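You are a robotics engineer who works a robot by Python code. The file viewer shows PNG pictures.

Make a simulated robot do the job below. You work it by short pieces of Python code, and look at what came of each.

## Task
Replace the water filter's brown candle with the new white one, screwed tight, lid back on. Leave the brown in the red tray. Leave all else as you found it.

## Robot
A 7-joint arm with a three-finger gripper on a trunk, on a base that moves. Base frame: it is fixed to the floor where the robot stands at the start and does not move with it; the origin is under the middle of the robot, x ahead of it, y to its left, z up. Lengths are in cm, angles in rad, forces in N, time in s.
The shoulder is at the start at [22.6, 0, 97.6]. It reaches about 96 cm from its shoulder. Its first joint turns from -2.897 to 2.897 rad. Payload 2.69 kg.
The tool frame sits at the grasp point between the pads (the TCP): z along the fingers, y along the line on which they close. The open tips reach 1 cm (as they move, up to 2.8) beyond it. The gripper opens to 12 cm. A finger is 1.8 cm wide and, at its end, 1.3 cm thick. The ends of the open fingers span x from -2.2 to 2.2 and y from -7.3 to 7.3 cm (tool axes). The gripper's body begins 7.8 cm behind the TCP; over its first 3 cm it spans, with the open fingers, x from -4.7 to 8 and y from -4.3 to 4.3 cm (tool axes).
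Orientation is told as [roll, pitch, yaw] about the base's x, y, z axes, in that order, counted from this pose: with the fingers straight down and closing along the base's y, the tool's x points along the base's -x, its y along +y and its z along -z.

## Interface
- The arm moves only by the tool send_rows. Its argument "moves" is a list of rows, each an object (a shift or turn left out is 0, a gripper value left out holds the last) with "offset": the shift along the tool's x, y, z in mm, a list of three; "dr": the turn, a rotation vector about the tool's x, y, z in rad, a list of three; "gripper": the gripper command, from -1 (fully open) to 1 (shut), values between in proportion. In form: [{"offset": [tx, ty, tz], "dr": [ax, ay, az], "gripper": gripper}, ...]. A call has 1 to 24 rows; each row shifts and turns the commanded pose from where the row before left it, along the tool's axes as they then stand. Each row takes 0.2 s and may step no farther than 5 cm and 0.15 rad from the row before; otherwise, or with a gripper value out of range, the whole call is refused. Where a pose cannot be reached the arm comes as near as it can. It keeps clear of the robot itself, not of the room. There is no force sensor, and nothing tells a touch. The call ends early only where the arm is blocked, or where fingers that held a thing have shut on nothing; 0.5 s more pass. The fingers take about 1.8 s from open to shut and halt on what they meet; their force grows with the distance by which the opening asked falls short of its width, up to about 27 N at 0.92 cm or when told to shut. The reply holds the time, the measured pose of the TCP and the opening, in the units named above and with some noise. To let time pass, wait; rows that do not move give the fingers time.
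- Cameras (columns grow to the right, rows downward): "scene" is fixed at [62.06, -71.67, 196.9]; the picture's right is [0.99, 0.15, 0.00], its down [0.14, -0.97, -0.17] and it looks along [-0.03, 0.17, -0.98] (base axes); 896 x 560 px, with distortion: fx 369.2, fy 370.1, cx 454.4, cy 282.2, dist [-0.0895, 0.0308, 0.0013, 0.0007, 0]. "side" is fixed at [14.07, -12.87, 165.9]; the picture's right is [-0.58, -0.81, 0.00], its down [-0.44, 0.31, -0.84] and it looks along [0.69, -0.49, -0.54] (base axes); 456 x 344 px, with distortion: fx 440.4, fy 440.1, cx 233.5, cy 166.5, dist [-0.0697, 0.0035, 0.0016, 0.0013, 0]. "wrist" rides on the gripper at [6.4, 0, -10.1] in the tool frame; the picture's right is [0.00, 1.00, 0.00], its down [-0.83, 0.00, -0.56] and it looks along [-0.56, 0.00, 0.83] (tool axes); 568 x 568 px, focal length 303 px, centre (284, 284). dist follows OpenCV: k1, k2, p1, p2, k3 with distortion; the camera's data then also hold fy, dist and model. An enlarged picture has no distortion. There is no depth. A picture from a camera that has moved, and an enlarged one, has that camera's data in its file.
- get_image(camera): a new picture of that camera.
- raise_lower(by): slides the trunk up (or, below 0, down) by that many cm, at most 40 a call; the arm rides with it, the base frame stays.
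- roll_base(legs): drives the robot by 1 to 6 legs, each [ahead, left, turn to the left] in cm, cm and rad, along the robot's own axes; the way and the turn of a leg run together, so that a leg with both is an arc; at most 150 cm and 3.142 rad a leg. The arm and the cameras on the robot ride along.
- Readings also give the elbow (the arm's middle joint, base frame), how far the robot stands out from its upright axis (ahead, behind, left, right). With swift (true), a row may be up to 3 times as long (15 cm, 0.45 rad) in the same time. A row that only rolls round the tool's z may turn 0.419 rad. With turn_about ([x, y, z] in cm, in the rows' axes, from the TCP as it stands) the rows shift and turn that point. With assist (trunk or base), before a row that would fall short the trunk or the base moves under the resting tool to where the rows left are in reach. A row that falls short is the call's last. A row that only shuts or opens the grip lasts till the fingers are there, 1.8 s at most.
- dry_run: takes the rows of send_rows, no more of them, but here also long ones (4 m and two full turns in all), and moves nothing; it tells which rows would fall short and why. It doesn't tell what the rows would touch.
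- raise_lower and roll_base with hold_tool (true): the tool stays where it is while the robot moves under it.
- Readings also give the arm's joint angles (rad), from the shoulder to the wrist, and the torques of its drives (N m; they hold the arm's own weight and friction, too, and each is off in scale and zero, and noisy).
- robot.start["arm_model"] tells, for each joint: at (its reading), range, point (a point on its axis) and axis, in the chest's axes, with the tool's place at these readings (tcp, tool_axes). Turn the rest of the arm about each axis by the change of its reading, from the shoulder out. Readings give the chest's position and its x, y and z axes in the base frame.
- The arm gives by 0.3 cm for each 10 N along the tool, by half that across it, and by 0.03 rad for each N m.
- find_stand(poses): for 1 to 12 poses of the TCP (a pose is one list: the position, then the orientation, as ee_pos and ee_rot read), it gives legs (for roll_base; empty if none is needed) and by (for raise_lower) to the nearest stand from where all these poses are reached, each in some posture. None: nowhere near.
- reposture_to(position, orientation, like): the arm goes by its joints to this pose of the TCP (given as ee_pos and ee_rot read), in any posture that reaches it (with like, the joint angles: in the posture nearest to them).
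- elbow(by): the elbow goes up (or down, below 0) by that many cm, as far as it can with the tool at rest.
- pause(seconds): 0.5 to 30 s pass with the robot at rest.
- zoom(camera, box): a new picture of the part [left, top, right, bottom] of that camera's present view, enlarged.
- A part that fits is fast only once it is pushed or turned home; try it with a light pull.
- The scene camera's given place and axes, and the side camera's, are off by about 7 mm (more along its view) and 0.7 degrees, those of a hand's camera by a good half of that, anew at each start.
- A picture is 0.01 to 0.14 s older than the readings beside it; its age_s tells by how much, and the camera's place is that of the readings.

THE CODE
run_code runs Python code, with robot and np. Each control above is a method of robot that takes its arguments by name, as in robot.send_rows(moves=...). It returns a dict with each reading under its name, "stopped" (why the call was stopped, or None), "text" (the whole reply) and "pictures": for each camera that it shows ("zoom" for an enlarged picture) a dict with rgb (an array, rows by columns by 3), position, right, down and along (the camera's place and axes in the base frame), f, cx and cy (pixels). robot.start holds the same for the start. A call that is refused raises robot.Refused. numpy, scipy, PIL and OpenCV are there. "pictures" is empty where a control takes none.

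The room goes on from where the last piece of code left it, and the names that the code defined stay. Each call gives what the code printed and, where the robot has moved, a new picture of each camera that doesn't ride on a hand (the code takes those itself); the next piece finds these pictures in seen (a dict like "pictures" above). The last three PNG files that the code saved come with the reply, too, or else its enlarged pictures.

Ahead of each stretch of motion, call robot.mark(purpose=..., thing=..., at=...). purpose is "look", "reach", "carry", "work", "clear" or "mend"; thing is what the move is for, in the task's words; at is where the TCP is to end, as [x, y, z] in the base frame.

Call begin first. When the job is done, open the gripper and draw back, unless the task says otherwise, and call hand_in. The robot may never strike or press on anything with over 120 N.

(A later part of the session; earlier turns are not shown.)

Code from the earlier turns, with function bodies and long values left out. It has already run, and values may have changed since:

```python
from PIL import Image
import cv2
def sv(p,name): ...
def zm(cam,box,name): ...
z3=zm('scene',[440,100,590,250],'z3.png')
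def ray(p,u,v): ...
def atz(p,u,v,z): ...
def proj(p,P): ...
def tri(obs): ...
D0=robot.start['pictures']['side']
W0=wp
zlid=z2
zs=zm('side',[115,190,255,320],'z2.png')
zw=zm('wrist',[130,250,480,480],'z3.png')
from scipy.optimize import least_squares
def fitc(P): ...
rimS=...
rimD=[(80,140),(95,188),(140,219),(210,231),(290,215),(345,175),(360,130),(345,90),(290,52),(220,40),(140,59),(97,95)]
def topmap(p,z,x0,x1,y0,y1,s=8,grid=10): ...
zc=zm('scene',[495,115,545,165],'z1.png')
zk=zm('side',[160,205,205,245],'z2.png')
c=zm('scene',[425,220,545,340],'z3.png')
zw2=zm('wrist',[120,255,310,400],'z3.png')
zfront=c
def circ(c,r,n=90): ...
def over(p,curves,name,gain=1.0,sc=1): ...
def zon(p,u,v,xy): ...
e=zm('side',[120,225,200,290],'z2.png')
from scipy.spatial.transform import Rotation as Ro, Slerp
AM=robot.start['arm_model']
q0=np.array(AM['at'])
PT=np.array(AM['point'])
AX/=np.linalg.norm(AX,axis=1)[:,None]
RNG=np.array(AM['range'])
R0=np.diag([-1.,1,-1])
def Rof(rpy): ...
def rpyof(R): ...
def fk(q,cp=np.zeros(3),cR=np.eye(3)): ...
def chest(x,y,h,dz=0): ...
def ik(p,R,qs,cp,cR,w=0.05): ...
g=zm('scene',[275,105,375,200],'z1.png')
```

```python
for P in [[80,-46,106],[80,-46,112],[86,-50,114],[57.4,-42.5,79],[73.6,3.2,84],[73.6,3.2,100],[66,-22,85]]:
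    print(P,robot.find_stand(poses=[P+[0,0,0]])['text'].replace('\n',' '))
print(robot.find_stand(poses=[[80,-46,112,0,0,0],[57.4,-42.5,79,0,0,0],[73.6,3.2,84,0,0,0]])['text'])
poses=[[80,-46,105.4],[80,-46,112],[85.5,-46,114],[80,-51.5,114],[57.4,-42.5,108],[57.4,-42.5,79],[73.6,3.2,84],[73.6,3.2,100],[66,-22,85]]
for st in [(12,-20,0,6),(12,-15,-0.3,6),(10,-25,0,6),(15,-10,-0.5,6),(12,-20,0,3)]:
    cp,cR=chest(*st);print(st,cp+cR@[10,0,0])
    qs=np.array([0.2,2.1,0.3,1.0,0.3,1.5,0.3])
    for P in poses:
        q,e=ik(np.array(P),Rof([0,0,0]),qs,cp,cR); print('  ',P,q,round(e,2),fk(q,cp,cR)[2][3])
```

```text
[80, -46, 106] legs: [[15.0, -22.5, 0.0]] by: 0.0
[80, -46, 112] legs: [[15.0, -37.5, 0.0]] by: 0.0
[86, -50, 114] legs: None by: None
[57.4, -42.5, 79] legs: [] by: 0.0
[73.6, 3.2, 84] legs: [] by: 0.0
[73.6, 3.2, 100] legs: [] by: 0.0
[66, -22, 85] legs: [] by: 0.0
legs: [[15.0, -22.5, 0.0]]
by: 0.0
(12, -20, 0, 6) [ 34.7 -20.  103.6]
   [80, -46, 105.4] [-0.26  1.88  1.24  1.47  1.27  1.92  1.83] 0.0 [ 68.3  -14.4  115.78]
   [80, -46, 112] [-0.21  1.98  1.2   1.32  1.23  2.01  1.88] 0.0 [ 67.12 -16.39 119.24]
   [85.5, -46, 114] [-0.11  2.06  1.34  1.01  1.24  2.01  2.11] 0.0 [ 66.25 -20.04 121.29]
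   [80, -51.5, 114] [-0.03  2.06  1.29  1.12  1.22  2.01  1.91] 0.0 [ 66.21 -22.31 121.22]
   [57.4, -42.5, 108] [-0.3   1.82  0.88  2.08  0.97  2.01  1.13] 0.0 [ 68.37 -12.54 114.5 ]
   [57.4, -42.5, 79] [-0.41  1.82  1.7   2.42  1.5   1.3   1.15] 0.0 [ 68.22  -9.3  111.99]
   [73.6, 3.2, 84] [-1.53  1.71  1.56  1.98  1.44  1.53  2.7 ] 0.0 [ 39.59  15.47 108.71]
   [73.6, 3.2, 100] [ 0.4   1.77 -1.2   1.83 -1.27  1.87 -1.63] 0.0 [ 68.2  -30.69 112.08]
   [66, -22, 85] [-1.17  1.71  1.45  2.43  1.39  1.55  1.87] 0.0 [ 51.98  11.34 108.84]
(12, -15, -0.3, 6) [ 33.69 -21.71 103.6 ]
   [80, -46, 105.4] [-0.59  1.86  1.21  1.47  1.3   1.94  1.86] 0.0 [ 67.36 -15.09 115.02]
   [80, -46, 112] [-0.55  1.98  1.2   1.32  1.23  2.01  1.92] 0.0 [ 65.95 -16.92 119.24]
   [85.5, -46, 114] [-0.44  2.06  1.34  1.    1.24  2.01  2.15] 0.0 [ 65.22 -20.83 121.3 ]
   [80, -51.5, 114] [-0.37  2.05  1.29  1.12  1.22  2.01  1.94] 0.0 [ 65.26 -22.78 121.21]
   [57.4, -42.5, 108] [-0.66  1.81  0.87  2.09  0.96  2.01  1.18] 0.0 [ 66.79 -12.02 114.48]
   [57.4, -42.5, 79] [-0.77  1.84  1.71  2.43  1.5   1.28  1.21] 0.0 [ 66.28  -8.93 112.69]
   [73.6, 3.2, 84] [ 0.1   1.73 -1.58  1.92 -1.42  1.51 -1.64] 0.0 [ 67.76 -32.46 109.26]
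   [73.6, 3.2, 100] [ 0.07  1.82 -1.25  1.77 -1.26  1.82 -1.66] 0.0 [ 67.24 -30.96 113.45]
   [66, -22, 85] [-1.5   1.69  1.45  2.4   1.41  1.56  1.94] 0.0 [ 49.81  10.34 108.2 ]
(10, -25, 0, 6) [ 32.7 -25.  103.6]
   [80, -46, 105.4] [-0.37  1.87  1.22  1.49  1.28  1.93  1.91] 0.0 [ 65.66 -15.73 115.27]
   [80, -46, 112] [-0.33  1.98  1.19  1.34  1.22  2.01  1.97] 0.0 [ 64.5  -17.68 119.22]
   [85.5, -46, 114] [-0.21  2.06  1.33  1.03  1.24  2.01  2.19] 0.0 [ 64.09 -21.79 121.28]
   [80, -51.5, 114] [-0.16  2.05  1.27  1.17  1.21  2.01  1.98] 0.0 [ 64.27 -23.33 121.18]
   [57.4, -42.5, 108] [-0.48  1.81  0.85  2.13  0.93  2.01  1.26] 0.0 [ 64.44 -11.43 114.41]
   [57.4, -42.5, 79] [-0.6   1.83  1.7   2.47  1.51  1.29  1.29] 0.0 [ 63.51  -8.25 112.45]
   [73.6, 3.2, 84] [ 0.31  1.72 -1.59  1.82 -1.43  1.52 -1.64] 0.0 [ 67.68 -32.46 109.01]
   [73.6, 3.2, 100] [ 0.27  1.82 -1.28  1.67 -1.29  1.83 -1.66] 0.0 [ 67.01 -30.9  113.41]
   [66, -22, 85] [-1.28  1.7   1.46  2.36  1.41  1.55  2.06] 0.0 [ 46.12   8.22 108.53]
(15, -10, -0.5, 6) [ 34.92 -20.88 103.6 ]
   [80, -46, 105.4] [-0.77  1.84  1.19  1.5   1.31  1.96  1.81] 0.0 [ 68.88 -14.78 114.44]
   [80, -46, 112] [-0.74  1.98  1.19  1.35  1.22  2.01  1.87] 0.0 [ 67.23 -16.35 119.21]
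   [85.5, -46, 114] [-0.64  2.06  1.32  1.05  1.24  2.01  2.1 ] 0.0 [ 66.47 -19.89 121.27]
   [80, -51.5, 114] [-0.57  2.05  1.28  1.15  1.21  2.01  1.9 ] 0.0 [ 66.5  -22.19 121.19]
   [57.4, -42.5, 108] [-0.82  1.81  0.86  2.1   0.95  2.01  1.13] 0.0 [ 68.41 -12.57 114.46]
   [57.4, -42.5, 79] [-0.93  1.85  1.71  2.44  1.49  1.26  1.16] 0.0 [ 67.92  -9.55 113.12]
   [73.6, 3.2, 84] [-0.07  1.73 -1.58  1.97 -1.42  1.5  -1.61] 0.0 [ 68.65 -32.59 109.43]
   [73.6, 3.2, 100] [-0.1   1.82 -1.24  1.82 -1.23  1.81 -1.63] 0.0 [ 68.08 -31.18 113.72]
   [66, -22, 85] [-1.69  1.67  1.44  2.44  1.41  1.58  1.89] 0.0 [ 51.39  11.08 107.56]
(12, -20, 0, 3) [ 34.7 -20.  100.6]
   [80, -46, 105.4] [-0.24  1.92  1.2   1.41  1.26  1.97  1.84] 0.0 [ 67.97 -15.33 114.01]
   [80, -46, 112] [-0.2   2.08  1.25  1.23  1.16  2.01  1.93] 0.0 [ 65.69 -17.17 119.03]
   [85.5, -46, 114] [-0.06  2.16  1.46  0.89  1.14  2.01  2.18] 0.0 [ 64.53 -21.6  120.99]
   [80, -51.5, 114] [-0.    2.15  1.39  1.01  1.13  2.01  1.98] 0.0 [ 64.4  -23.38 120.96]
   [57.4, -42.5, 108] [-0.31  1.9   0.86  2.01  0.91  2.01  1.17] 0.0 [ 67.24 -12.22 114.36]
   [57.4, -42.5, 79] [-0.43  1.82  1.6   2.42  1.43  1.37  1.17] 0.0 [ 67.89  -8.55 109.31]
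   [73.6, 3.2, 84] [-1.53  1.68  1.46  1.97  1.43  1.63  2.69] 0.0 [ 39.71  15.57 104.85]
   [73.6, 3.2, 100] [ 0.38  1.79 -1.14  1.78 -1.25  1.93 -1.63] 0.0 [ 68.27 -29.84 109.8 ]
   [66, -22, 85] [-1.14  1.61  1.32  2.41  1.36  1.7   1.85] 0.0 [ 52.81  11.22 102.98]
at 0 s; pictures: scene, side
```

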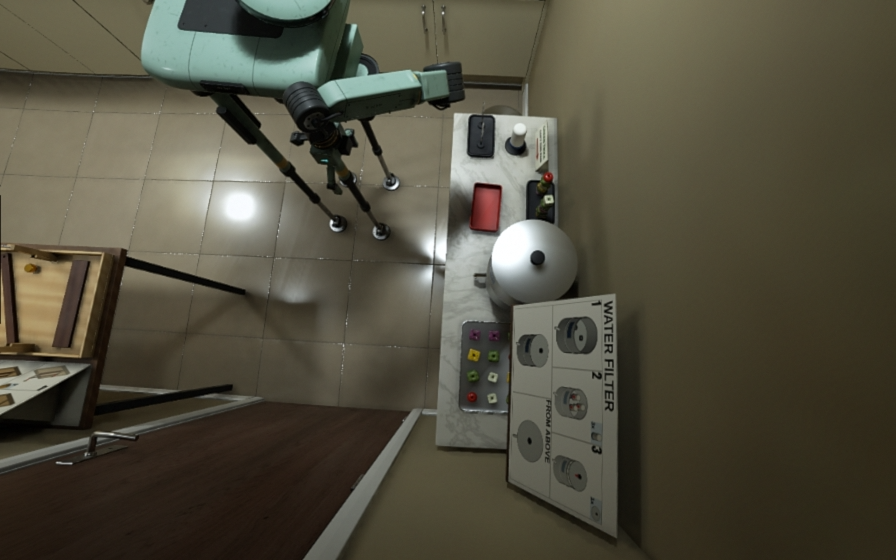

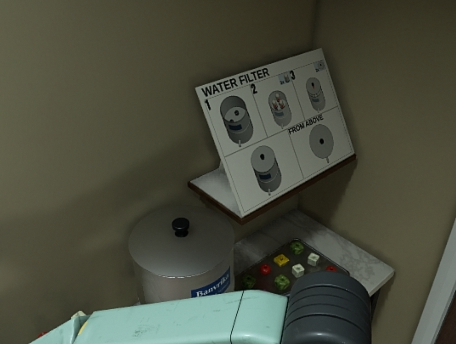

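```python
def Rlay(th,psi): return Rof([0,-th,psi])
print(Rlay(1.05,-1.08))
for st in [(7,-28,0,6),(6,-32,0,6),(9,-24,0,6)]:
    cp,cR=chest(*st);print(st,cp+cR@[10,0,0])
    qs=np.array([-0.3,1.9,1.2,1.4,1.2,1.9,1.8])
    for P,R in [([80,-46,105.4],Rof([0,0,0])),([57.4,-42.5,79],Rof([0,0,0])),([85.3,-48,114],Rof([0,0,0])),([68,-28,112],Rof([0,0,-1.08])),([64,-22,100],Rlay(.5,-1.08)),([64,-22,90],Rlay(.9,-1.08)),([64.3,-22.5,80.5],Rlay(1.05,-1.08)),([64,-22,100],Rlay(.5,-1.08)),([73.6,3.2,100],Rof([0,0,0])),([73.6,3.2,84],Rof([0,0,0]))]:
        q,e=ik(np.array(P),R,qs,cp,cR); qs=q; F=fk(q,cp,cR)[2]; print('  ',P,q,round(e,2),F[3],F[5])
print('skewer',atz(z3,318,177,75.7),zon(z3,329,93,atz(z3,318,177,75.7)[:2]),atz(z3,321,103,75.7))
```

```text
[[-0.23  0.88  0.41]
 [ 0.44  0.47 -0.77]
 [-0.87  0.   -0.5 ]]
(7, -28, 0, 6) [ 29.7 -28.  103.6]
   [80, -46, 105.4] [-0.41  1.88  1.24  1.42  1.3   1.93  2.03] 0.0 [ 62.19 -17.51 115.53] [ 80.   -46.   128.94]
   [57.4, -42.5, 79] [-0.74  1.52  1.59  2.44  1.62  1.6   1.44] 0.0 [ 58.62  -6.36 101.72] [ 57.4  -42.5  102.54]
   [85.3, -48, 114] [-0.16  2.07  1.4   0.88  1.27  2.01  2.31] 0.0 [ 61.17 -26.44 121.36] [ 85.3  -48.   137.54]
   [68, -28, 112] [-0.98  1.89  0.92  1.89  1.02  2.01  3.  ] 3.27 [ 50.7   -1.77 117.  ] [ 66.08 -29.33 134.67]
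   [64, -22, 100] [-1.15  1.18  0.66  2.32  1.26  2.01  3.  ] 4.39 [45.64  2.53 92.55] [ 57.01 -15.37 121.86]
   [64, -22, 90] [-1.14  0.72  0.55  2.52  1.44  2.01  3.  ] 11.01 [42.33 -5.2  78.52] [ 52.5  -13.01 112.35]
   [64.3, -22.5, 80.5] [-1.56  2.1   2.29  2.29  2.66 -0.54  2.42] 0.0 [ 32.74   4.29 119.6 ] [54.67 -4.49 92.21]
   [64, -22, 100] [-1.91  2.16  1.74  2.49  2.86 -0.37  1.96] 18.64 [ 22.78   1.58 123.23] [ 52.32  -8.58 104.98]
   [73.6, 3.2, 100] [-1.12  2.16  2.57  0.96  2.86 -1.5   0.78] 24.62 [ 45.01  -0.41 121.28] [ 72.47  22.4  115.4 ]
   [73.6, 3.2, 84] [-1.28  2.16  2.57  1.74  2.86 -0.43  1.21] 19.88 [ 40.5    1.65 121.28] [63.56 10.23 94.75]
(6, -32, 0, 6) [ 28.7 -32.  103.6]
   [80, -46, 105.4] [-0.49  1.87  1.23  1.43  1.31  1.94  2.1 ] 0.0 [ 60.36 -18.91 115.19] [ 80.   -46.   128.94]
   [57.4, -42.5, 79] [-0.88  1.51  1.58  2.46  1.62  1.61  1.56] 0.0 [ 54.23  -6.49 101.23] [ 57.4  -42.5  102.54]
   [85.3, -48, 114] [-0.24  2.07  1.39  0.9   1.26  2.01  2.37] 0.0 [ 59.95 -27.9  121.35] [ 85.3  -48.   137.54]
   [68, -28, 112] [-1.04  1.86  0.91  1.91  1.05  2.01  3.  ] 5.78 [ 48.14  -4.14 116.03] [ 64.81 -30.67 134.11]
   [64, -22, 100] [-1.2   1.2   0.67  2.29  1.26  2.01  3.  ] 7.21 [43.16 -0.48 93.31] [ 56.14 -17.54 122.45]
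   [64, -22, 90] [-1.18  0.76  0.55  2.46  1.41  2.01  3.  ] 13.17 [40.61 -7.71 79.59] [ 52.03 -14.56 113.22]
   [64.3, -22.5, 80.5] [-1.24  0.58  0.66  2.53  1.56  2.01  3.  ] 19.53 [ 37.81 -11.94  74.91] [ 51.69 -16.06 108.07]
   [64, -22, 100] [-1.2   1.2   0.67  2.29  1.26  2.01  3.  ] 7.21 [43.16 -0.48 93.31] [ 56.14 -17.54 122.45]
   [73.6, 3.2, 100] [-1.33  1.65  1.13  1.42  1.57  2.01  3.  ] 1.58 [ 40.38   1.96 107.93] [ 73.08   1.98 123.41]
   [73.6, 3.2, 84] [-1.43  1.59  1.49  1.54  1.57  1.65  3.  ] 0.94 [ 37.35   3.11 104.43] [ 73.39   2.36 107.53]
(9, -24, 0, 6) [ 31.7 -24.  103.6]
   [80, -46, 105.4] [-0.34  1.89  1.25  1.44  1.28  1.91  1.94] 0.0 [ 64.75 -15.91 115.86] [ 80.   -46.   128.94]
   [57.4, -42.5, 79] [-0.59  1.53  1.59  2.43  1.61  1.58  1.3 ] 0.0 [ 63.52  -6.85 102.2 ] [ 57.4  -42.5  102.54]
   [85.3, -48, 114] [-0.1   2.07  1.38  0.91  1.26  2.01  2.22] 0.0 [ 63.22 -24.36 121.35] [ 85.3  -48.   137.54]
   [68, -28, 112] [-0.92  1.93  0.93  1.88  0.98  2.01  3.  ] 0.42 [ 53.84   0.53 118.3 ] [ 67.74 -28.15 135.42]
   [64, -22, 100] [-1.11  1.15  0.65  2.37  1.26  2.01  3.  ] 1.27 [48.69  5.54 91.47] [ 58.17 -13.01 121.05]
   [64, -22, 90] [-1.09  0.69  0.56  2.57  1.46  2.01  3.  ] 8.75 [44.94 -2.59 77.63] [ 54.17 -10.9  111.6 ]
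   [64.3, -22.5, 80.5] [-1.56  2.09  2.28  2.41  2.55 -0.43  2.54] 0.0 [ 34.64   8.38 119.45] [54.67 -4.49 92.21]
   [64, -22, 100] [-1.91  2.16  1.7   2.57  2.86 -0.32  1.9 ] 18.33 [ 25.12   5.57 123.36] [ 53.45  -7.73 105.22]
   [73.6, 3.2, 100] [-1.49  2.05  1.48  1.66  1.09  1.61  2.94] 0.0 [ 37.82   7.48 120.34] [ 73.6    3.2  123.54]
   [73.6, 3.2, 84] [-1.47  1.85  1.7   1.81  1.32  1.39  2.85] 0.0 [ 38.57  10.18 113.24] [ 73.6    3.2  107.54]
skewer [60.98  0.72 75.7 ] [60.98  0.72 89.38] [60.2   8.73 75.7 ]
at 0 s; pictures: none, as the robot has not moved
```

```python
robot.mark(purpose='reach',thing="water filter's lid",at=[80,-46.1,105.4])
r=robot.raise_lower(by=5.9); print(r['text'])
r=robot.roll_base(legs=[[8,-26,0]]); print(r['text'])
w=robot.get_image(camera='wrist'); print(w['text']); W1=w['pictures']['wrist']; sv(W1,'w.png')
```

```text
t: 1.3
ee_pos: [27.6, -31.86, 119.2]
ee_rot: [0.0, -0.001, 0.0]
width: 11.99
joint angles: [0.243, 2.15, 0.852, 1.782, 0.77, 2.009, 0.707]
joint torques: [-0.68, 10.41, -7.22, -4.67, 0.08, 0.1, 0.01]
elbow: [50.09, -9.54, 125.23]
trunk travel left (down, up): [-61.2, 0.1]
robot x, y, heading: [-0.06, -0.26, -0.004]
stands out: [57.5, 30.6, 30.6, 40.0]
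chest position: [12.63, 0.06, 103.42]
chest axes: [[1.0, 0.0, -0.0002], [0.0, 1.0, 0.0001], [0.0002, -0.0001, 1.0]]
t: 4.0
ee_pos: [35.74, -57.85, 119.07]
ee_rot: [-0.001, 0.001, 0.005]
width: 11.99
joint angles: [0.243, 2.15, 0.852, 1.78, 0.77, 2.009, 0.707]
joint torques: [-1.52, 9.91, -6.87, -4.49, 0.23, -0.05, -0.06]
elbow: [58.04, -35.52, 125.1]
trunk travel left (down, up): [-61.2, 0.1]
robot x, y, heading: [7.95, -26.22, -0.0]
stands out: [57.5, 30.6, 30.6, 40.0]
chest position: [20.83, -26.09, 103.51]
chest axes: [[1.0, 0.0039, 0.0002], [-0.0039, 1.0, -0.0004], [-0.0002, 0.0004, 1.0]]
taken
at 4 s; pictures: scene, side, w.png
```

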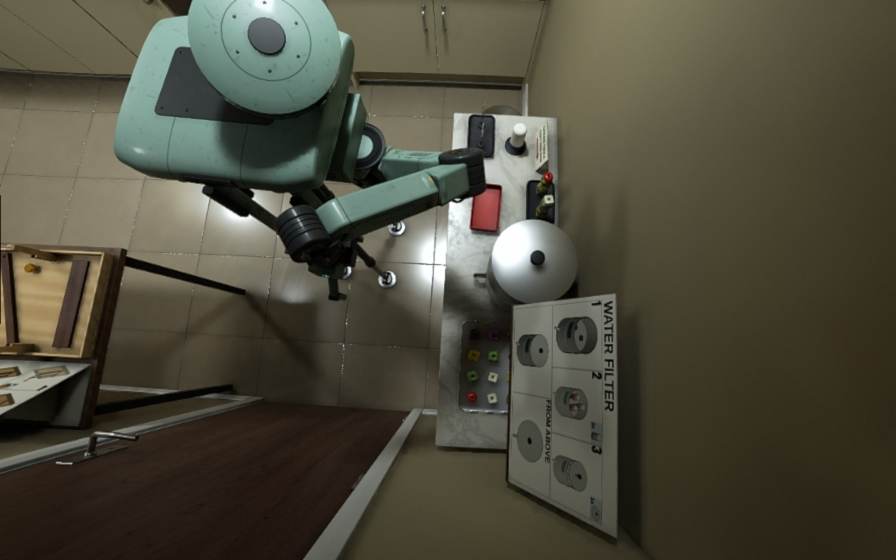

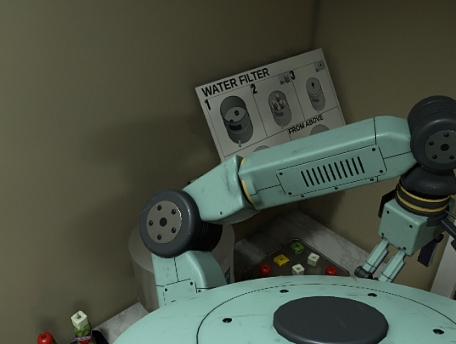

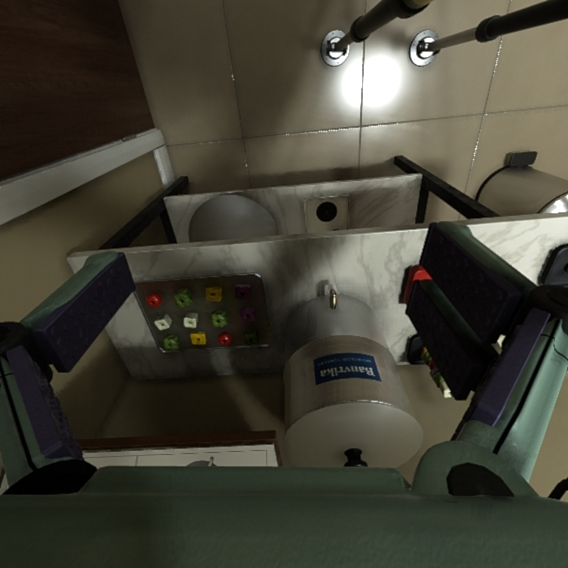

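```python
from scipy.ndimage import gaussian_filter1d
last=r
W1z=zm('wrist',[230,220,450,470],'z1.png')
def pose(r=None):
    r=r or last; return np.array(r['ee_pos'],float),Rof(r['ee_rot'])
def G(w): return float(np.clip(1-w/6,-1,1))
def path(wps,v=4.0,wr=0.13,blend=2.0,start=None,ease=True,n=None):
    """wps: list of (p,R); returns list of poses (without start) on a corner-rounded path"""
    p0,Rs=start or pose()
    P=[p0]+[np.array(w[0],float) for w in wps]; R=[Rs]+[w[1] for w in wps]
    L=[max(np.linalg.norm(P[i+1]-P[i]),np.linalg.norm(Ro.from_matrix(R[i].T@R[i+1]).as_rotvec())*v/wr,1e-3) for i in range(len(P)-1)]
    s=np.r_[0,np.cumsum(L)]; N=1000; ss=np.linspace(0,s[-1],N); P=np.array(P)
    PP=np.c_[[np.interp(ss,s,P[:,k]) for k in range(3)]].T
    if blend>0 and len(P)>2:
        ext=np.r_[2*PP[0]-PP[:0:-1],PP,2*PP[-1]-PP[-2::-1]]
        PP=gaussian_filter1d(ext,blend/s[-1]*N,axis=0)[N-1:2*N-1]
    sl=Slerp(s,Ro.from_matrix(R))
    n=n or int(np.ceil(s[-1]/v+(1.0 if ease else 0)))
    wts=np.ones(n)
    if ease and n>2: wts[0]=0.55; wts[-1]=0.45
    t=np.minimum(np.cumsum(wts)/wts.sum()*s[-1],s[-1])
    return [(np.array([np.interp(x,ss,PP[:,k]) for k in range(3)]),sl(x).as_matrix()) for x in t]
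def rows(ps,g=None,start=None):
    p,R=start or pose(); out=[]
    for i,(pn,Rn) in enumerate(ps):
        d={'offset':(R.T@(pn-p)*10).tolist(),'dr':Ro.from_matrix(R.T@Rn).as_rotvec().tolist()}
        gi=g[i] if isinstance(g,(list,np.ndarray)) else g
        if gi is not None: d['gripper']=float(gi)
        out.append(d); p,R=pn,Rn
    return out
LOG=[]
def send(m,**k):
    global last
    for i in range(0,len(m),24):
        last=robot.send_rows(moves=m[i:i+24],**k); LOG.append({k:v for k,v in last.items() if k!='pictures'})
        if last['stopped']: break
    print({k:last[k] for k in ['t','stopped','ee_pos','ee_rot','width','joint angles','joint torques','elbow']}); return last
def wr(name='w.png',gain=1.0):
    p=robot.get_image(camera='wrist')['pictures']['wrist']; over(p,[],name,gain); return p
Rd=Rof([0,0,0])
m=rows(path([([70,-46.5,114],Rd),([79,-46.1,110.5],Rd)]),G(8))
print(len(m),robot.dry_run(moves=m)['text'])
```

```text
13 every row is in reach
at 4 s; pictures: scene, side, z1.png
```

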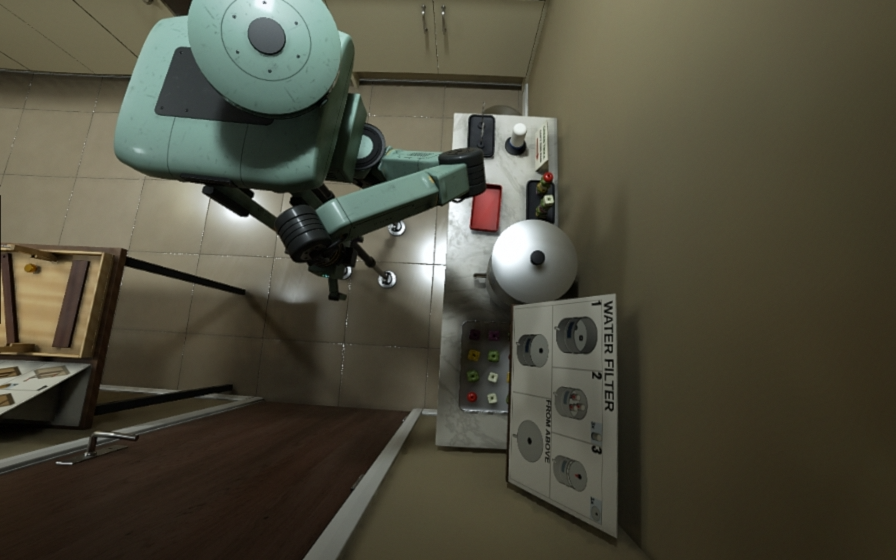

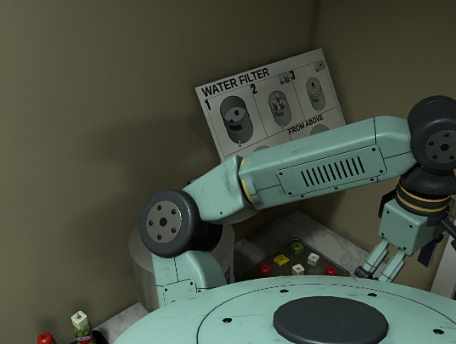

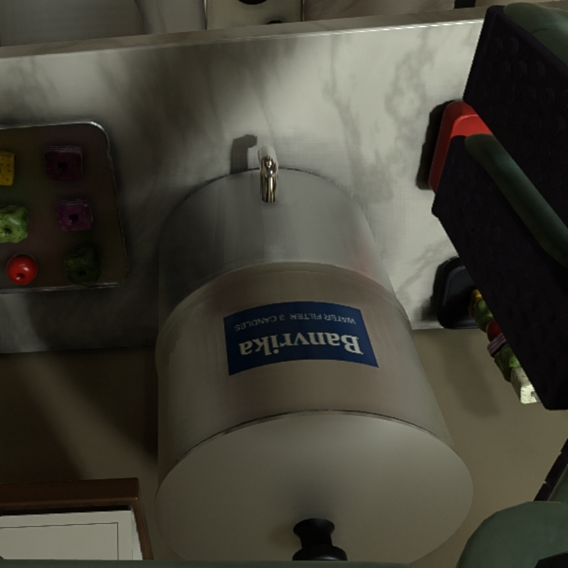

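```python
send(m)
W2=wr()
over(W2,[circ([80,-46.1,105.15],1.9),circ([80,-46.1,101],11.6)],'w.png',1.5,2)
```

```text
{'t': 7.1, 'stopped': None, 'ee_pos': [79.08, -46.26, 110.96], 'ee_rot': [0.0, 0.004, 0.003], 'width': 8.03, 'joint angles': [-0.337, 1.969, 1.21, 1.333, 1.232, 1.993, 1.998], 'joint torques': [-0.58, 17.32, -8.13, -2.28, 0.21, 0.03, -0.04], 'elbow': [62.67, -18.47, 119.07]}
at 7 s; pictures: scene, side, w.png
```

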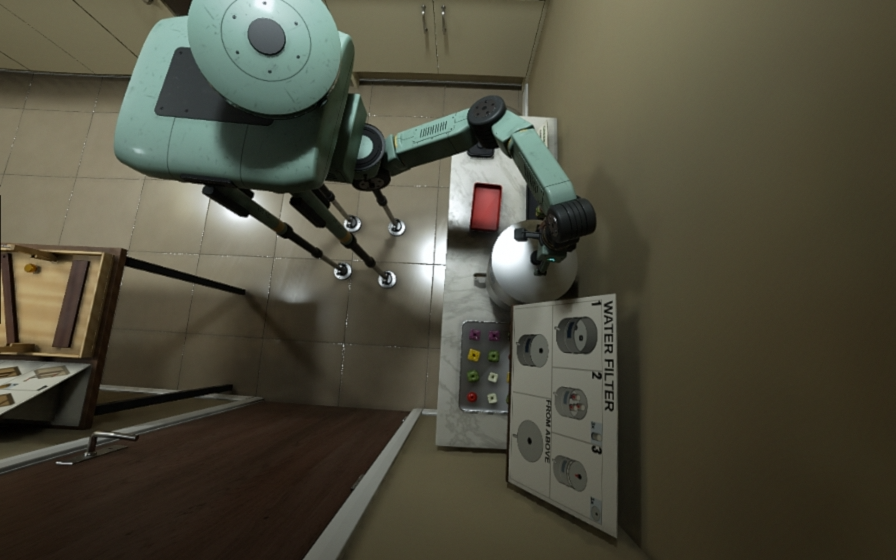

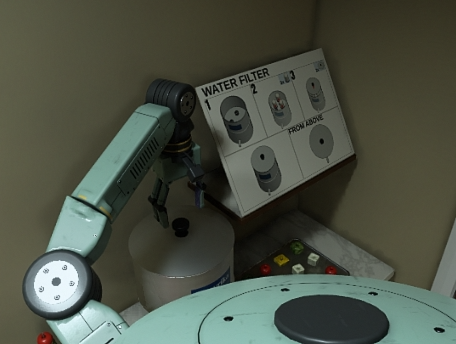

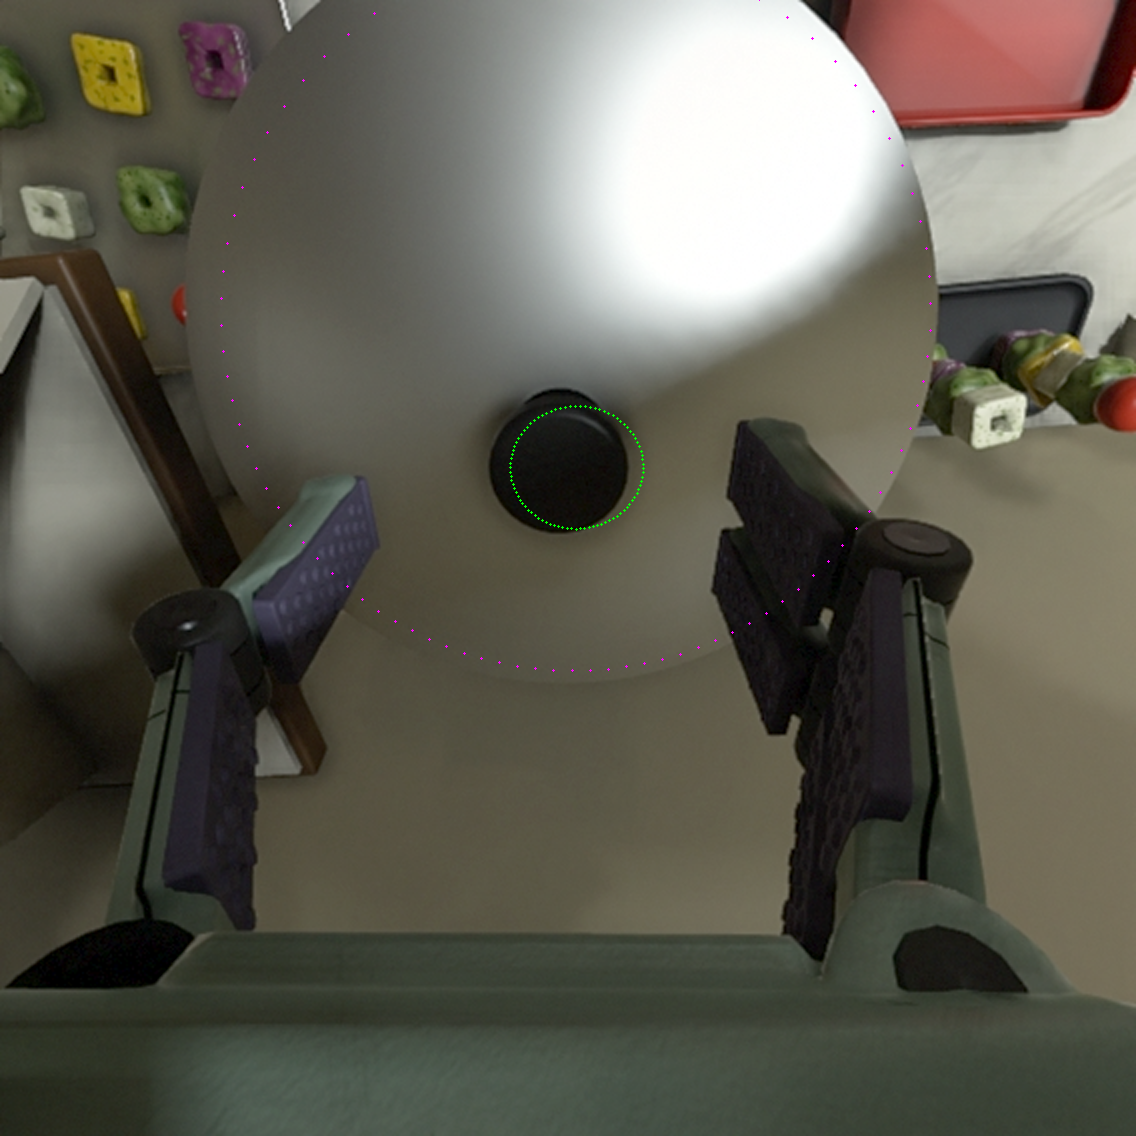

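```python
r2=last
W2f=zm('wrist',[140,160,420,400],'z1.png'); over(W2f,[],'z1.png',2.0,2)
D2=zm('side',[140,170,220,245],'z2.png'); over(D2,[],'z2.png',2.0,2)
S2v=zm('scene',[455,315,520,415],'z3.png'); over(S2v,[],'z3.png',1.4,1)
```

```text
at 7 s; pictures: z1.png, z2.png, z3.png
```

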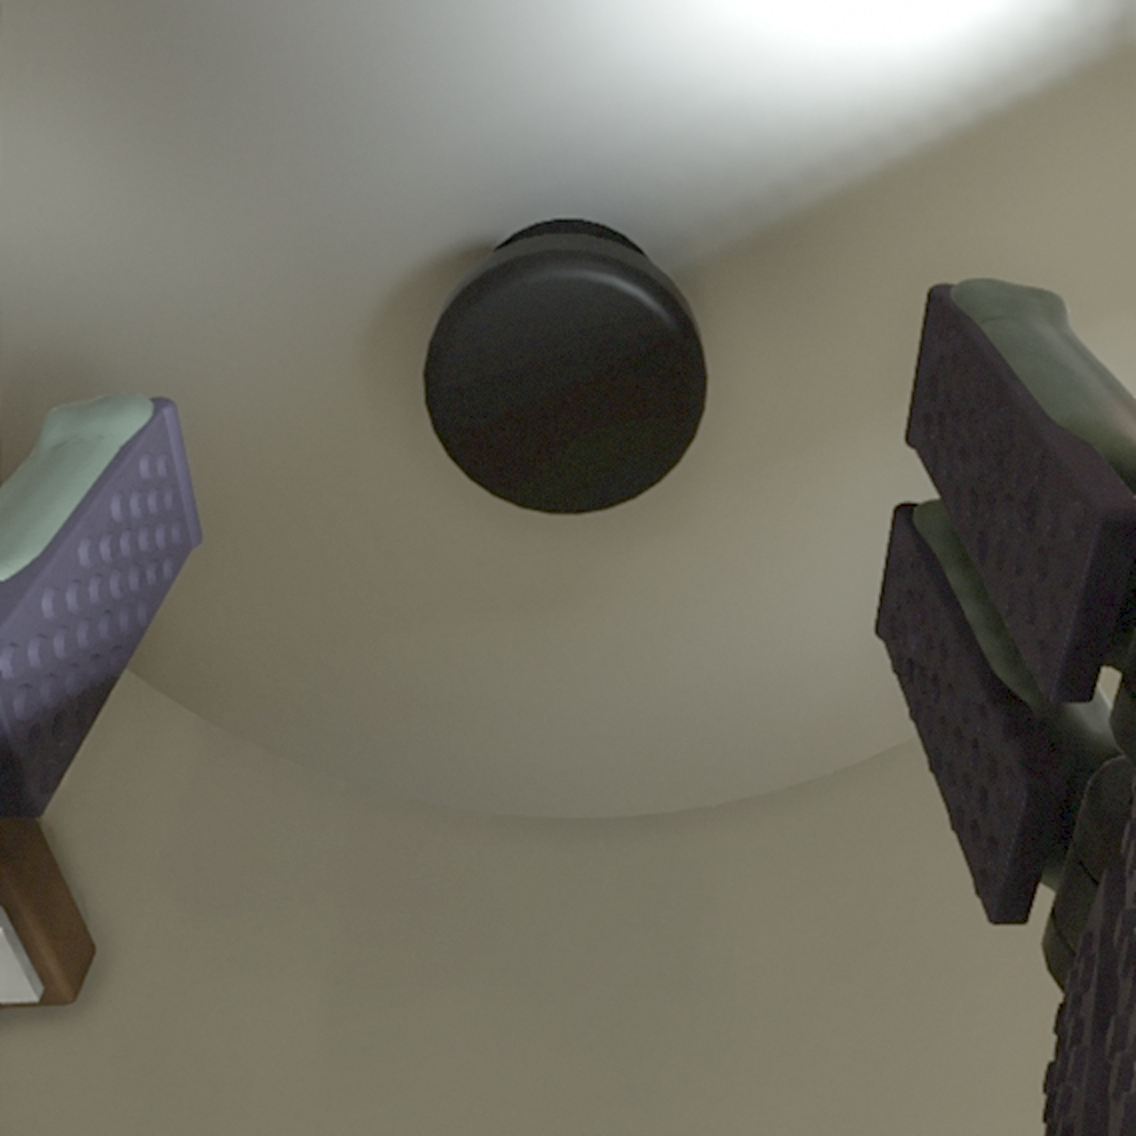

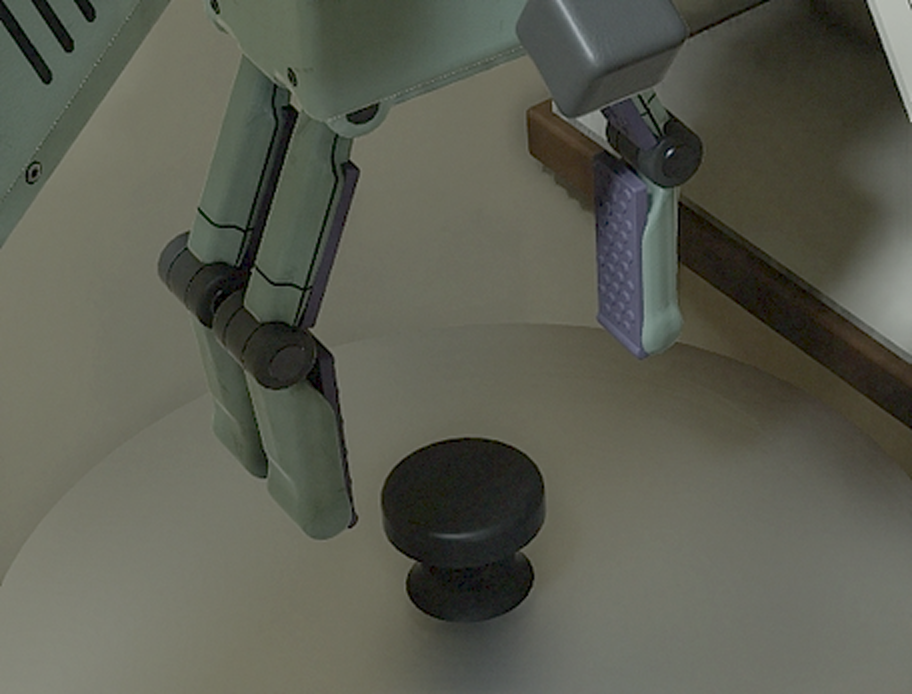

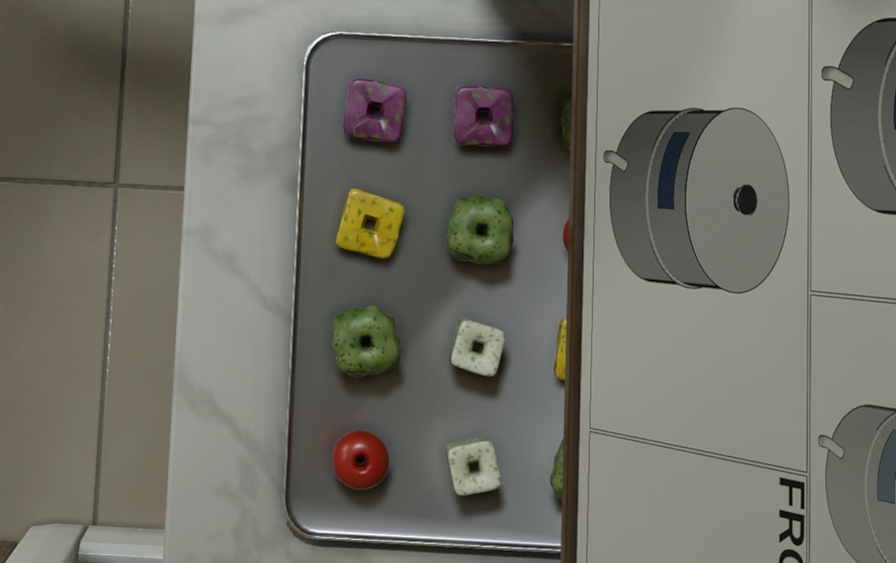

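```python
def corr(p,d):
    q=dict(p); M=np.array([p['right'],p['down'],p['along']],float).T
    q['position']=np.array(p['position'])+M@d[:3]; M2=M@Ro.from_rotvec(d[3:6]).as_matrix()
    q['right'],q['down'],q['along']=M2.T; return q
h=lambda u,v:(u/2-.25,v/2-.25)
# nominal wrist cam in tool frame
def intool(p,r):
    a,R=pose(r); q=dict(p); q['position']=R.T@(p['position']-a)
    for k in ['right','down','along']: q[k]=R.T@p[k]
    return q
for p,rr in [(W2f,r2),(W2,r2),(W1z,r),(W0,robot.start)]:
    q=intool(p,rr); print(np.round(q['position'],3).tolist(),np.round(q['along'],4).tolist(),np.round(q['right'],4).tolist(),p['position'])
print(robot.get_image(camera='wrist').keys())
```

```text
[6.371, -0.111, -10.165] [-0.5559, 0.0028, 0.8312] [0.004, 1.0, -0.0008] [ 72.75 -46.39 121.15]
[6.371, -0.111, -10.165] [-0.5559, 0.0028, 0.8312] [0.004, 1.0, -0.0008] [ 72.75 -46.39 121.15]
[6.361, -0.069, -10.284] [-0.5572, 0.0054, 0.8304] [0.0056, 1.0, -0.0027] [ 29.39 -57.94 129.36]
[6.39, 0.01, -10.076] [-0.5564, 0.0033, 0.831] [0.0053, 1.0, -0.0004] [ 21.14 -31.85 123.43]
dict_keys(['stopped', 'text', 'taken', 'pictures'])
at 7 s; pictures: none, as the robot has not moved
```

```python
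CT=dict(position=np.array([6.4,0,-10.1]),right=np.array([0,1.,0]),along=np.array([-0.5567,0,0.8307]),down=np.array([-0.8307,0,-0.5567]))
MCT=np.array([CT['right'],CT['down'],CT['along']]).T
def toolpose(p):
    M=np.array([p['right'],p['down'],p['along']],float).T; R=M@MCT.T; return p['position']-R@CT['position'],R
def ct(p): q=dict(p); q.update(CT); return q
def edges(p,C,k=6,th=4):
    g=cv2.GaussianBlur(p['rgb'].astype(np.float32),(0,0),0.8); uv=proj(p,C); t=np.gradient(uv,axis=0); t/=np.linalg.norm(t,axis=1)[:,None]; n=np.c_[-t[:,1],t[:,0]]
    s=np.arange(-k,k+.01,.25); out=[]
    for a,b,tt in zip(uv,n,t):
        if not(k<a[0]<g.shape[1]-k and k<a[1]<g.shape[0]-k): continue
        pr=0
        for o in (-1,0,1):
            q=(a+o*tt+s[:,None]*b).astype(np.float32); pr=pr+cv2.remap(g,q[None,:,0],q[None,:,1],cv2.INTER_LINEAR)[0]/3
        d=np.linalg.norm(np.gradient(gaussian_filter1d(pr,2,axis=0),axis=0),axis=1)*4; i=d.argmax()
        if d[i]>th and 0<i<len(s)-1: out.append(a+s[i]*b)
    return np.array(out)
def rays(p,UV):
    UV=np.atleast_2d(np.array(UV,float)); f=p['f']; fy=p.get('fy',f)
    if 'dist' in p:
        K=np.array([[f,0,p['cx']],[0,fy,p['cy']],[0,0,1.]]); xy=cv2.undistortPoints(UV[:,None],K,np.array(p['dist'],float))[:,0]
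    else: xy=(UV-[p['cx'],p['cy']])/[f,fy]
    return p['along']+xy[:,:1]*p['right']+xy[:,1:]*p['down']
def atzs(p,UV,z):
    d=rays(p,UV); return p['position']+d*((z-p['position'][2])/d[:,2])[:,None]
def cfit(p,UV,z,k=4,th=3):
    c,r,_=fitc(atzs(p,UV,z))
    for it in range(2):
        E=edges(p,circ([*c,z],r,120),k,th)
        for j in range(4):
            d=np.linalg.norm(atzs(p,E,z)[:,:2]-c,axis=1)-r
            keep=abs(d-np.median(d))<max(2.5*1.48*np.median(abs(d-np.median(d))),0.01); c,r,s=fitc(atzs(p,E[keep],z))
    return c,r,s,E[keep]
CIRC=[] # (name,cam key,group,picture,uv)
for key,grp,p,UV in [('s',None,zlid,rimS),('d',None,zs,rimD),('w','W2',W2,[h(*q) for q in [(187,290),(320,0),(810,0),(938,290),(570,682),(215,455),(860,540)]]),('w','W1',W1z,[(156,500),(200,445),(310,411),(420,432),(472,490),(440,540),(175,548)])]:
    c_,r_,s_,E=cfit(p,UV,101.5); print(key,grp,c_,r_,s_,len(E)); CIRC.append(('lid',key,grp,p,E))
kn=[h(*q) for q in [(424,380),(437,436),(470,480),(520,507),(568,514),(620,505),(665,477),(695,434),(707,378)]]
CIRC.append(('knob','w','W2',W2f,np.array(kn)))
CIRC.append(('knob','d',None,zk,np.array([h(*q) for q in [(271,325),(285,281),(325,243),(380,220),(437,215),(500,224),(550,254),(575,295)]])))
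PTS={'p1':[('s',None,S2v,374,109),('w','W2',W2,*h(213,60)),('w','W1',W1z,63,165),('w','W0',zw2,8,320)],
'y1':[('s',None,S2v,370,223),('w','W2',W2,*h(107,75))],
'p2':[('s',None,S2v,483,115),('w','W1',W1z,73,217),('w','W0',zw2,40,383)],
'g2':[('s',None,S2v,482,230),('w','W2',W2,*h(146,202)),('w','W1',W1z,5,225)],
'w2':[('s',None,S2v,477,347),('w','W2',W2,*h(49,213)),('w','W1',W1,190,323)],
'paneer':[('s',None,z3,567,377),('w','W2',W2,*h(1001,424)),('w','W0',zw,325,407)],
'tap':[('s',None,zfront,401,259),('w','W0',zw2,257,328),('w','W1',W1z,269,165)],
}
FING=[('w',W2f,8.03,h(174,402),-1,0,1,0),('w',W2f,8.03,h(201,541),-1,0,-1,0),('w',W2f,8.03,h(930,289),1,1,1,0),('w',W2f,8.03,h(906,440),1,1,-1,0),('w',W2f,8.03,h(895,508),1,-1,1,0),('w',W2f,8.03,h(876,632),1,-1,-1,0),
('w',W2f,8.03,h(1103,520),1,1,1,1),('w',W2f,8.03,h(1053,702),1,1,-1,1),('w',W2f,8.03,h(993,922),1,-1,-1,1),('w',W2f,8.03,h(40,815),-1,0,-1,1),
('d',D2,8.03,h(641,358),-1,0,1,0),('d',D2,8.03,h(599,320),-1,0,-1,0),('d',D2,8.03,h(596,160),-1,0,-1,1),('d',D2,8.03,h(357,523),1,1,1,0),
('w',W1z,12,(489,8),1,1,1,0),('w',W1z,12,(463,98),1,1,-1,0),('w',W1z,12,(452,138),1,-1,1,0),('w',W1z,12,(432,210),1,-1,-1,0),('w',W1,12,(124,254),-1,0,1,0),('w',W1,12,(135,288),-1,0,-1,0)]
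TP2=toolpose(W2)
def BA(CIRC,PTS,c0,extra=None):
    grps=sorted({c[2] for c in CIRC if c[2]}|{o[1] for v in PTS.values() for o in v if o[1]})
    x0={'s':np.zeros(6),'d':np.zeros(6),'w':np.zeros(6),'f':np.array([0.85,1.3,2.2,4.5,1.0])}
    for g in grps: x0[g]=np.zeros(6)
    for k,v in c0.items(): x0[k]=np.array(v,float)
    for k,v in PTS.items(): x0[k]=tri([o[2:] for o in v])[0]
    ks=list(x0); ix=np.cumsum([0]+[len(x0[k]) for k in ks])
    un=lambda x:{k:x[ix[i]:ix[i+1]] for i,k in enumerate(ks)}
    def res(x):
        X=un(x); o=[]
        for k,s in (('s',1),('d',1),('w',.55)): o.append(X[k]/(s*np.array([.45,.45,.8,.008,.008,.008])))
        for g in grps: o.append(X[g]/np.array([.08,.08,.08,.002,.002,.002]))
        cam=lambda k,g,p: corr(p,X[k]+(X[g] if g else 0))
        for n,k,g,p,E in CIRC:
            c=X[n]; o.append((np.linalg.norm(atzs(cam(k,g,p),E,c[2])[:,:2]-c[:2],axis=1)-c[3])/(0.03 if k=='w' else 0.05)/np.sqrt(max(len(E)/8,1)))
        for n,v in PTS.items():
            for k,g,p,u,vv in v:
                a,d=ray(cam(k,g,p),u,vv); o.append(np.cross(X[n]-a,d)/0.15)
        a,sp,zt,L,z12=X['f']; o.append([(z12-0.97)/0.07,(a+sp-2.15)/0.07])
        for k,p,w,uv,sy,sx,sa,up in FING:
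            P=np.array([sx*sp+sa*a,sy*w/2,(zt if w<11 else z12)-up*L])
            if k=='w': q=corr(ct(p),X['w']); s=0.04
            else:
                q=corr(p,X[k]); T=toolpose(corr(W2,X['W2'])); P=T[0]+T[1]@P; s=0.08
            aa,d=ray(q,*uv); o.append(np.cross(P-aa,d)/s)
        if extra: o.append(extra(X,cam))
        return np.concatenate(o)
    s=least_squares(res,np.concatenate([x0[k] for k in ks]),loss='soft_l1',f_scale=2,x_scale='jac')
    sd=un(np.sqrt(np.diag(np.linalg.pinv(s.jac.T@s.jac)))); X=un(s.x)
    print('cost',s.cost,len(s.fun))
    for k in ks: print(k,np.round(X[k],3).tolist(),'+-',np.round(sd[k],3).tolist())
    return X
X=BA(CIRC,PTS,{'lid':[80,-46.3,101.5,11.6],'knob':[80,-46.3,105.3,1.9]})
```

```text
s None [ 79.92 -46.18] 11.539004470949788 0.011720035923493346 103
d None [ 79.57 -45.97] 11.502205386661858 0.020921385641423217 82
w W2 [ 79.91 -46.55] 11.962519994121296 0.014059521561343954 58
w W1 [ 81.16 -45.74] 12.018237039395578 0.15446350578896134 76
cost 89.49205436315656 497
s [-0.049, -0.116, -0.004, 0.002, -0.006, 0.002] +- [0.33, 0.312, 0.316, 0.003, 0.003, 0.004]
d [0.204, -0.391, -0.327, -0.002, 0.0, -0.005] +- [0.361, 0.289, 0.292, 0.003, 0.004, 0.004]
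w [0.522, -0.212, 0.128, 0.009, -0.005, -0.001] +- [0.036, 0.049, 0.066, 0.002, 0.002, 0.002]
f [0.843, 1.289, 2.331, 4.672, 0.968] +- [0.013, 0.015, 0.08, 0.049, 0.068]
W0 [-0.037, 0.001, -0.009, -0.0, -0.002, 0.0] +- [0.08, 0.077, 0.078, 0.002, 0.002, 0.002]
W1 [-0.03, 0.209, -0.034, 0.001, -0.003, 0.0] +- [0.074, 0.122, 0.075, 0.002, 0.002, 0.002]
W2 [0.077, -0.234, 0.058, -0.001, 0.001, 0.001] +- [0.081, 0.134, 0.08, 0.002, 0.002, 0.002]
lid [79.133, -46.05, 101.824, 11.479] +- [0.155, 0.088, 0.126, 0.04]
knob [79.163, -46.054, 105.844, 1.853] +- [0.147, 0.083, 0.137, 0.018]
p1 [67.045, -66.423, 75.392] +- [0.189, 0.146, 0.268]
y1 [67.737, -72.915, 75.419] +- [0.202, 0.21, 0.457]
p2 [73.436, -65.815, 75.423] +- [0.237, 0.154, 0.309]
g2 [74.066, -72.539, 76.087] +- [0.214, 0.179, 0.323]
w2 [74.695, -78.814, 76.542] +- [0.22, 0.191, 0.311]
paneer [84.088, -21.665, 87.811] +- [0.239, 0.193, 0.275]
tap [64.571, -47.388, 78.582] +- [0.208, 0.13, 0.291]
at 7 s; pictures: none, as the robot has not moved
```

```python
CIRC=[c for c in CIRC if not(c[0]=='lid' and c[2]=='W1')]
X=BA(CIRC,PTS,{'lid':[80,-46.3,101.5,11.6],'knob':[80,-46.3,105.3,1.9]})
T=toolpose(corr(W2,X['W2'])); print(T[0],TP2[0],rpyof(T[1]),pose()[0]); print('knob-tcp',X['knob'][:3]-T[0])
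```

```text
cost 36.2971783534903 421
s [-0.007, -0.019, 0.315, 0.004, -0.004, 0.0] +- [0.339, 0.352, 0.37, 0.003, 0.003, 0.004]
d [0.161, -0.404, 0.16, -0.001, -0.001, -0.001] +- [0.356, 0.28, 0.392, 0.003, 0.004, 0.004]
w [0.477, -0.296, 0.114, 0.003, -0.002, -0.0] +- [0.043, 0.052, 0.066, 0.003, 0.003, 0.002]
f [0.846, 1.295, 2.301, 4.631, 0.961] +- [0.013, 0.015, 0.08, 0.049, 0.069]
W0 [-0.036, -0.001, 0.009, 0.0, -0.002, 0.001] +- [0.079, 0.076, 0.078, 0.002, 0.002, 0.002]
W1 [-0.032, 0.028, -0.002, -0.001, -0.001, -0.0] +- [0.078, 0.077, 0.079, 0.002, 0.002, 0.002]
W2 [0.083, -0.033, -0.003, -0.0, 0.001, 0.001] +- [0.087, 0.079, 0.077, 0.002, 0.002, 0.002]
lid [79.311, -46.019, 102.104, 11.421] +- [0.112, 0.099, 0.141, 0.053]
knob [79.274, -46.041, 106.119, 1.837] +- [0.101, 0.089, 0.141, 0.019]
p1 [67.378, -66.241, 75.53] +- [0.17, 0.175, 0.283]
y1 [68.091, -72.701, 75.67] +- [0.185, 0.234, 0.463]
p2 [73.73, -65.6, 75.634] +- [0.214, 0.185, 0.332]
g2 [74.385, -72.312, 76.309] +- [0.191, 0.206, 0.345]
w2 [75.013, -78.567, 76.762] +- [0.197, 0.219, 0.325]
paneer [84.308, -21.585, 88.106] +- [0.205, 0.21, 0.294]
tap [64.865, -47.22, 78.717] +- [0.189, 0.159, 0.305]
[ 79.07 -46.25 111.01] [ 79.1  -46.34 111.02] [0.   0.   0.01] [ 79.08 -46.26 110.96]
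knob-tcp [ 0.2   0.21 -4.89]
at 7 s; pictures: none, as the robot has not moved
```

```python
cs=lambda p:corr(p,X['s']); cd=lambda p:corr(p,X['d']); cw=lambda p:corr(p,X['w'])
for z in [73.5,74,74.5]:
    A=[atz(cw(zw2),48,177,z),atz(cw(zw2),567,138,z)]; A1=[atz(cw(W1z),0,58,z),atz(cw(W1z),480,17,z)]
    B=[atz(cs(zfront),273,0,z),atz(cs(zfront),243,562,z)]
    f=lambda L,y:round(L[0][0]+(y-L[0][1])*(L[1][0]-L[0][0])/(L[1][1]-L[0][1]),2)
    base_w=atzs(cw(zw2),[(175,385),(210,338),(300,318),(380,338),(440,395)],z)
    base_s=atzs(cs(zfront),[(449,290),(457,330),(480,370),(520,407),(560,427)],z)
    print(z,f(A,-42),f(A1,-42),f(B,-42),np.linalg.norm(base_w[:,:2]-[79.3,-46.03],axis=1),np.linalg.norm(base_s[:,:2]-[79.3,-46.03],axis=1))
PARK=np.array([56.9,-42.0])
over(cs(zfront),[circ([*PARK,74.7],11.42,200),np.array([[*PARK,74]]),circ([79.3,-46.03,74],10.9,200)],'z1.png',1.3)
def here():
    p=robot.get_image(camera='wrist')['pictures']['wrist']; a,R=toolpose(p); b,R2=pose()
    return (a+b)/2, R2
robot.mark(purpose='reach',thing="water filter's lid",at=[79.3,-46.03,106.5])
st=(np.array([79.08,-46.26,111.0]),Rof([0,0.002,0.002]))
m=rows(path([([79.3,-46.03,106.5],Rd)],v=2,start=st),G(5.5),start=st)
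send(m)
W3=wr(); over(cw(W3),[circ([79.29,-46.03,106.12],1.84)],'w.png',1.8,2); print(toolpose(W3)[0])
D3=zm('side',[140,180,220,255],'z2.png'); over(D3,[],'z2.png',2.0,2)
```

```text
73.5 54.32 53.94 54.19 [10.69 10.52 10.32 10.43 10.97] [10.75 10.74 10.63 10.64 10.78]
74 53.99 53.7 54.21 [10.62 10.78 10.81 10.88 11.12] [10.8  10.81 10.71 10.72 10.84]
74.5 53.66 53.46 54.23 [10.58 11.07 11.3  11.34 11.29] [10.84 10.87 10.79 10.8  10.91]
{'t': 8.2, 'stopped': None, 'ee_pos': [79.48, -46.09, 106.24], 'ee_rot': [0.003, -0.007, -0.006], 'width': 5.49, 'joint angles': [-0.38, 1.901, 1.239, 1.443, 1.272, 1.925, 1.979], 'joint torques': [-0.97, 17.02, -8.76, -2.38, 0.15, 0.05, -0.14], 'elbow': [63.17, -16.63, 116.47]}
[ 79.39 -45.87 106.29]
at 8 s; pictures: scene, side, z1.png, w.png, z2.png
```

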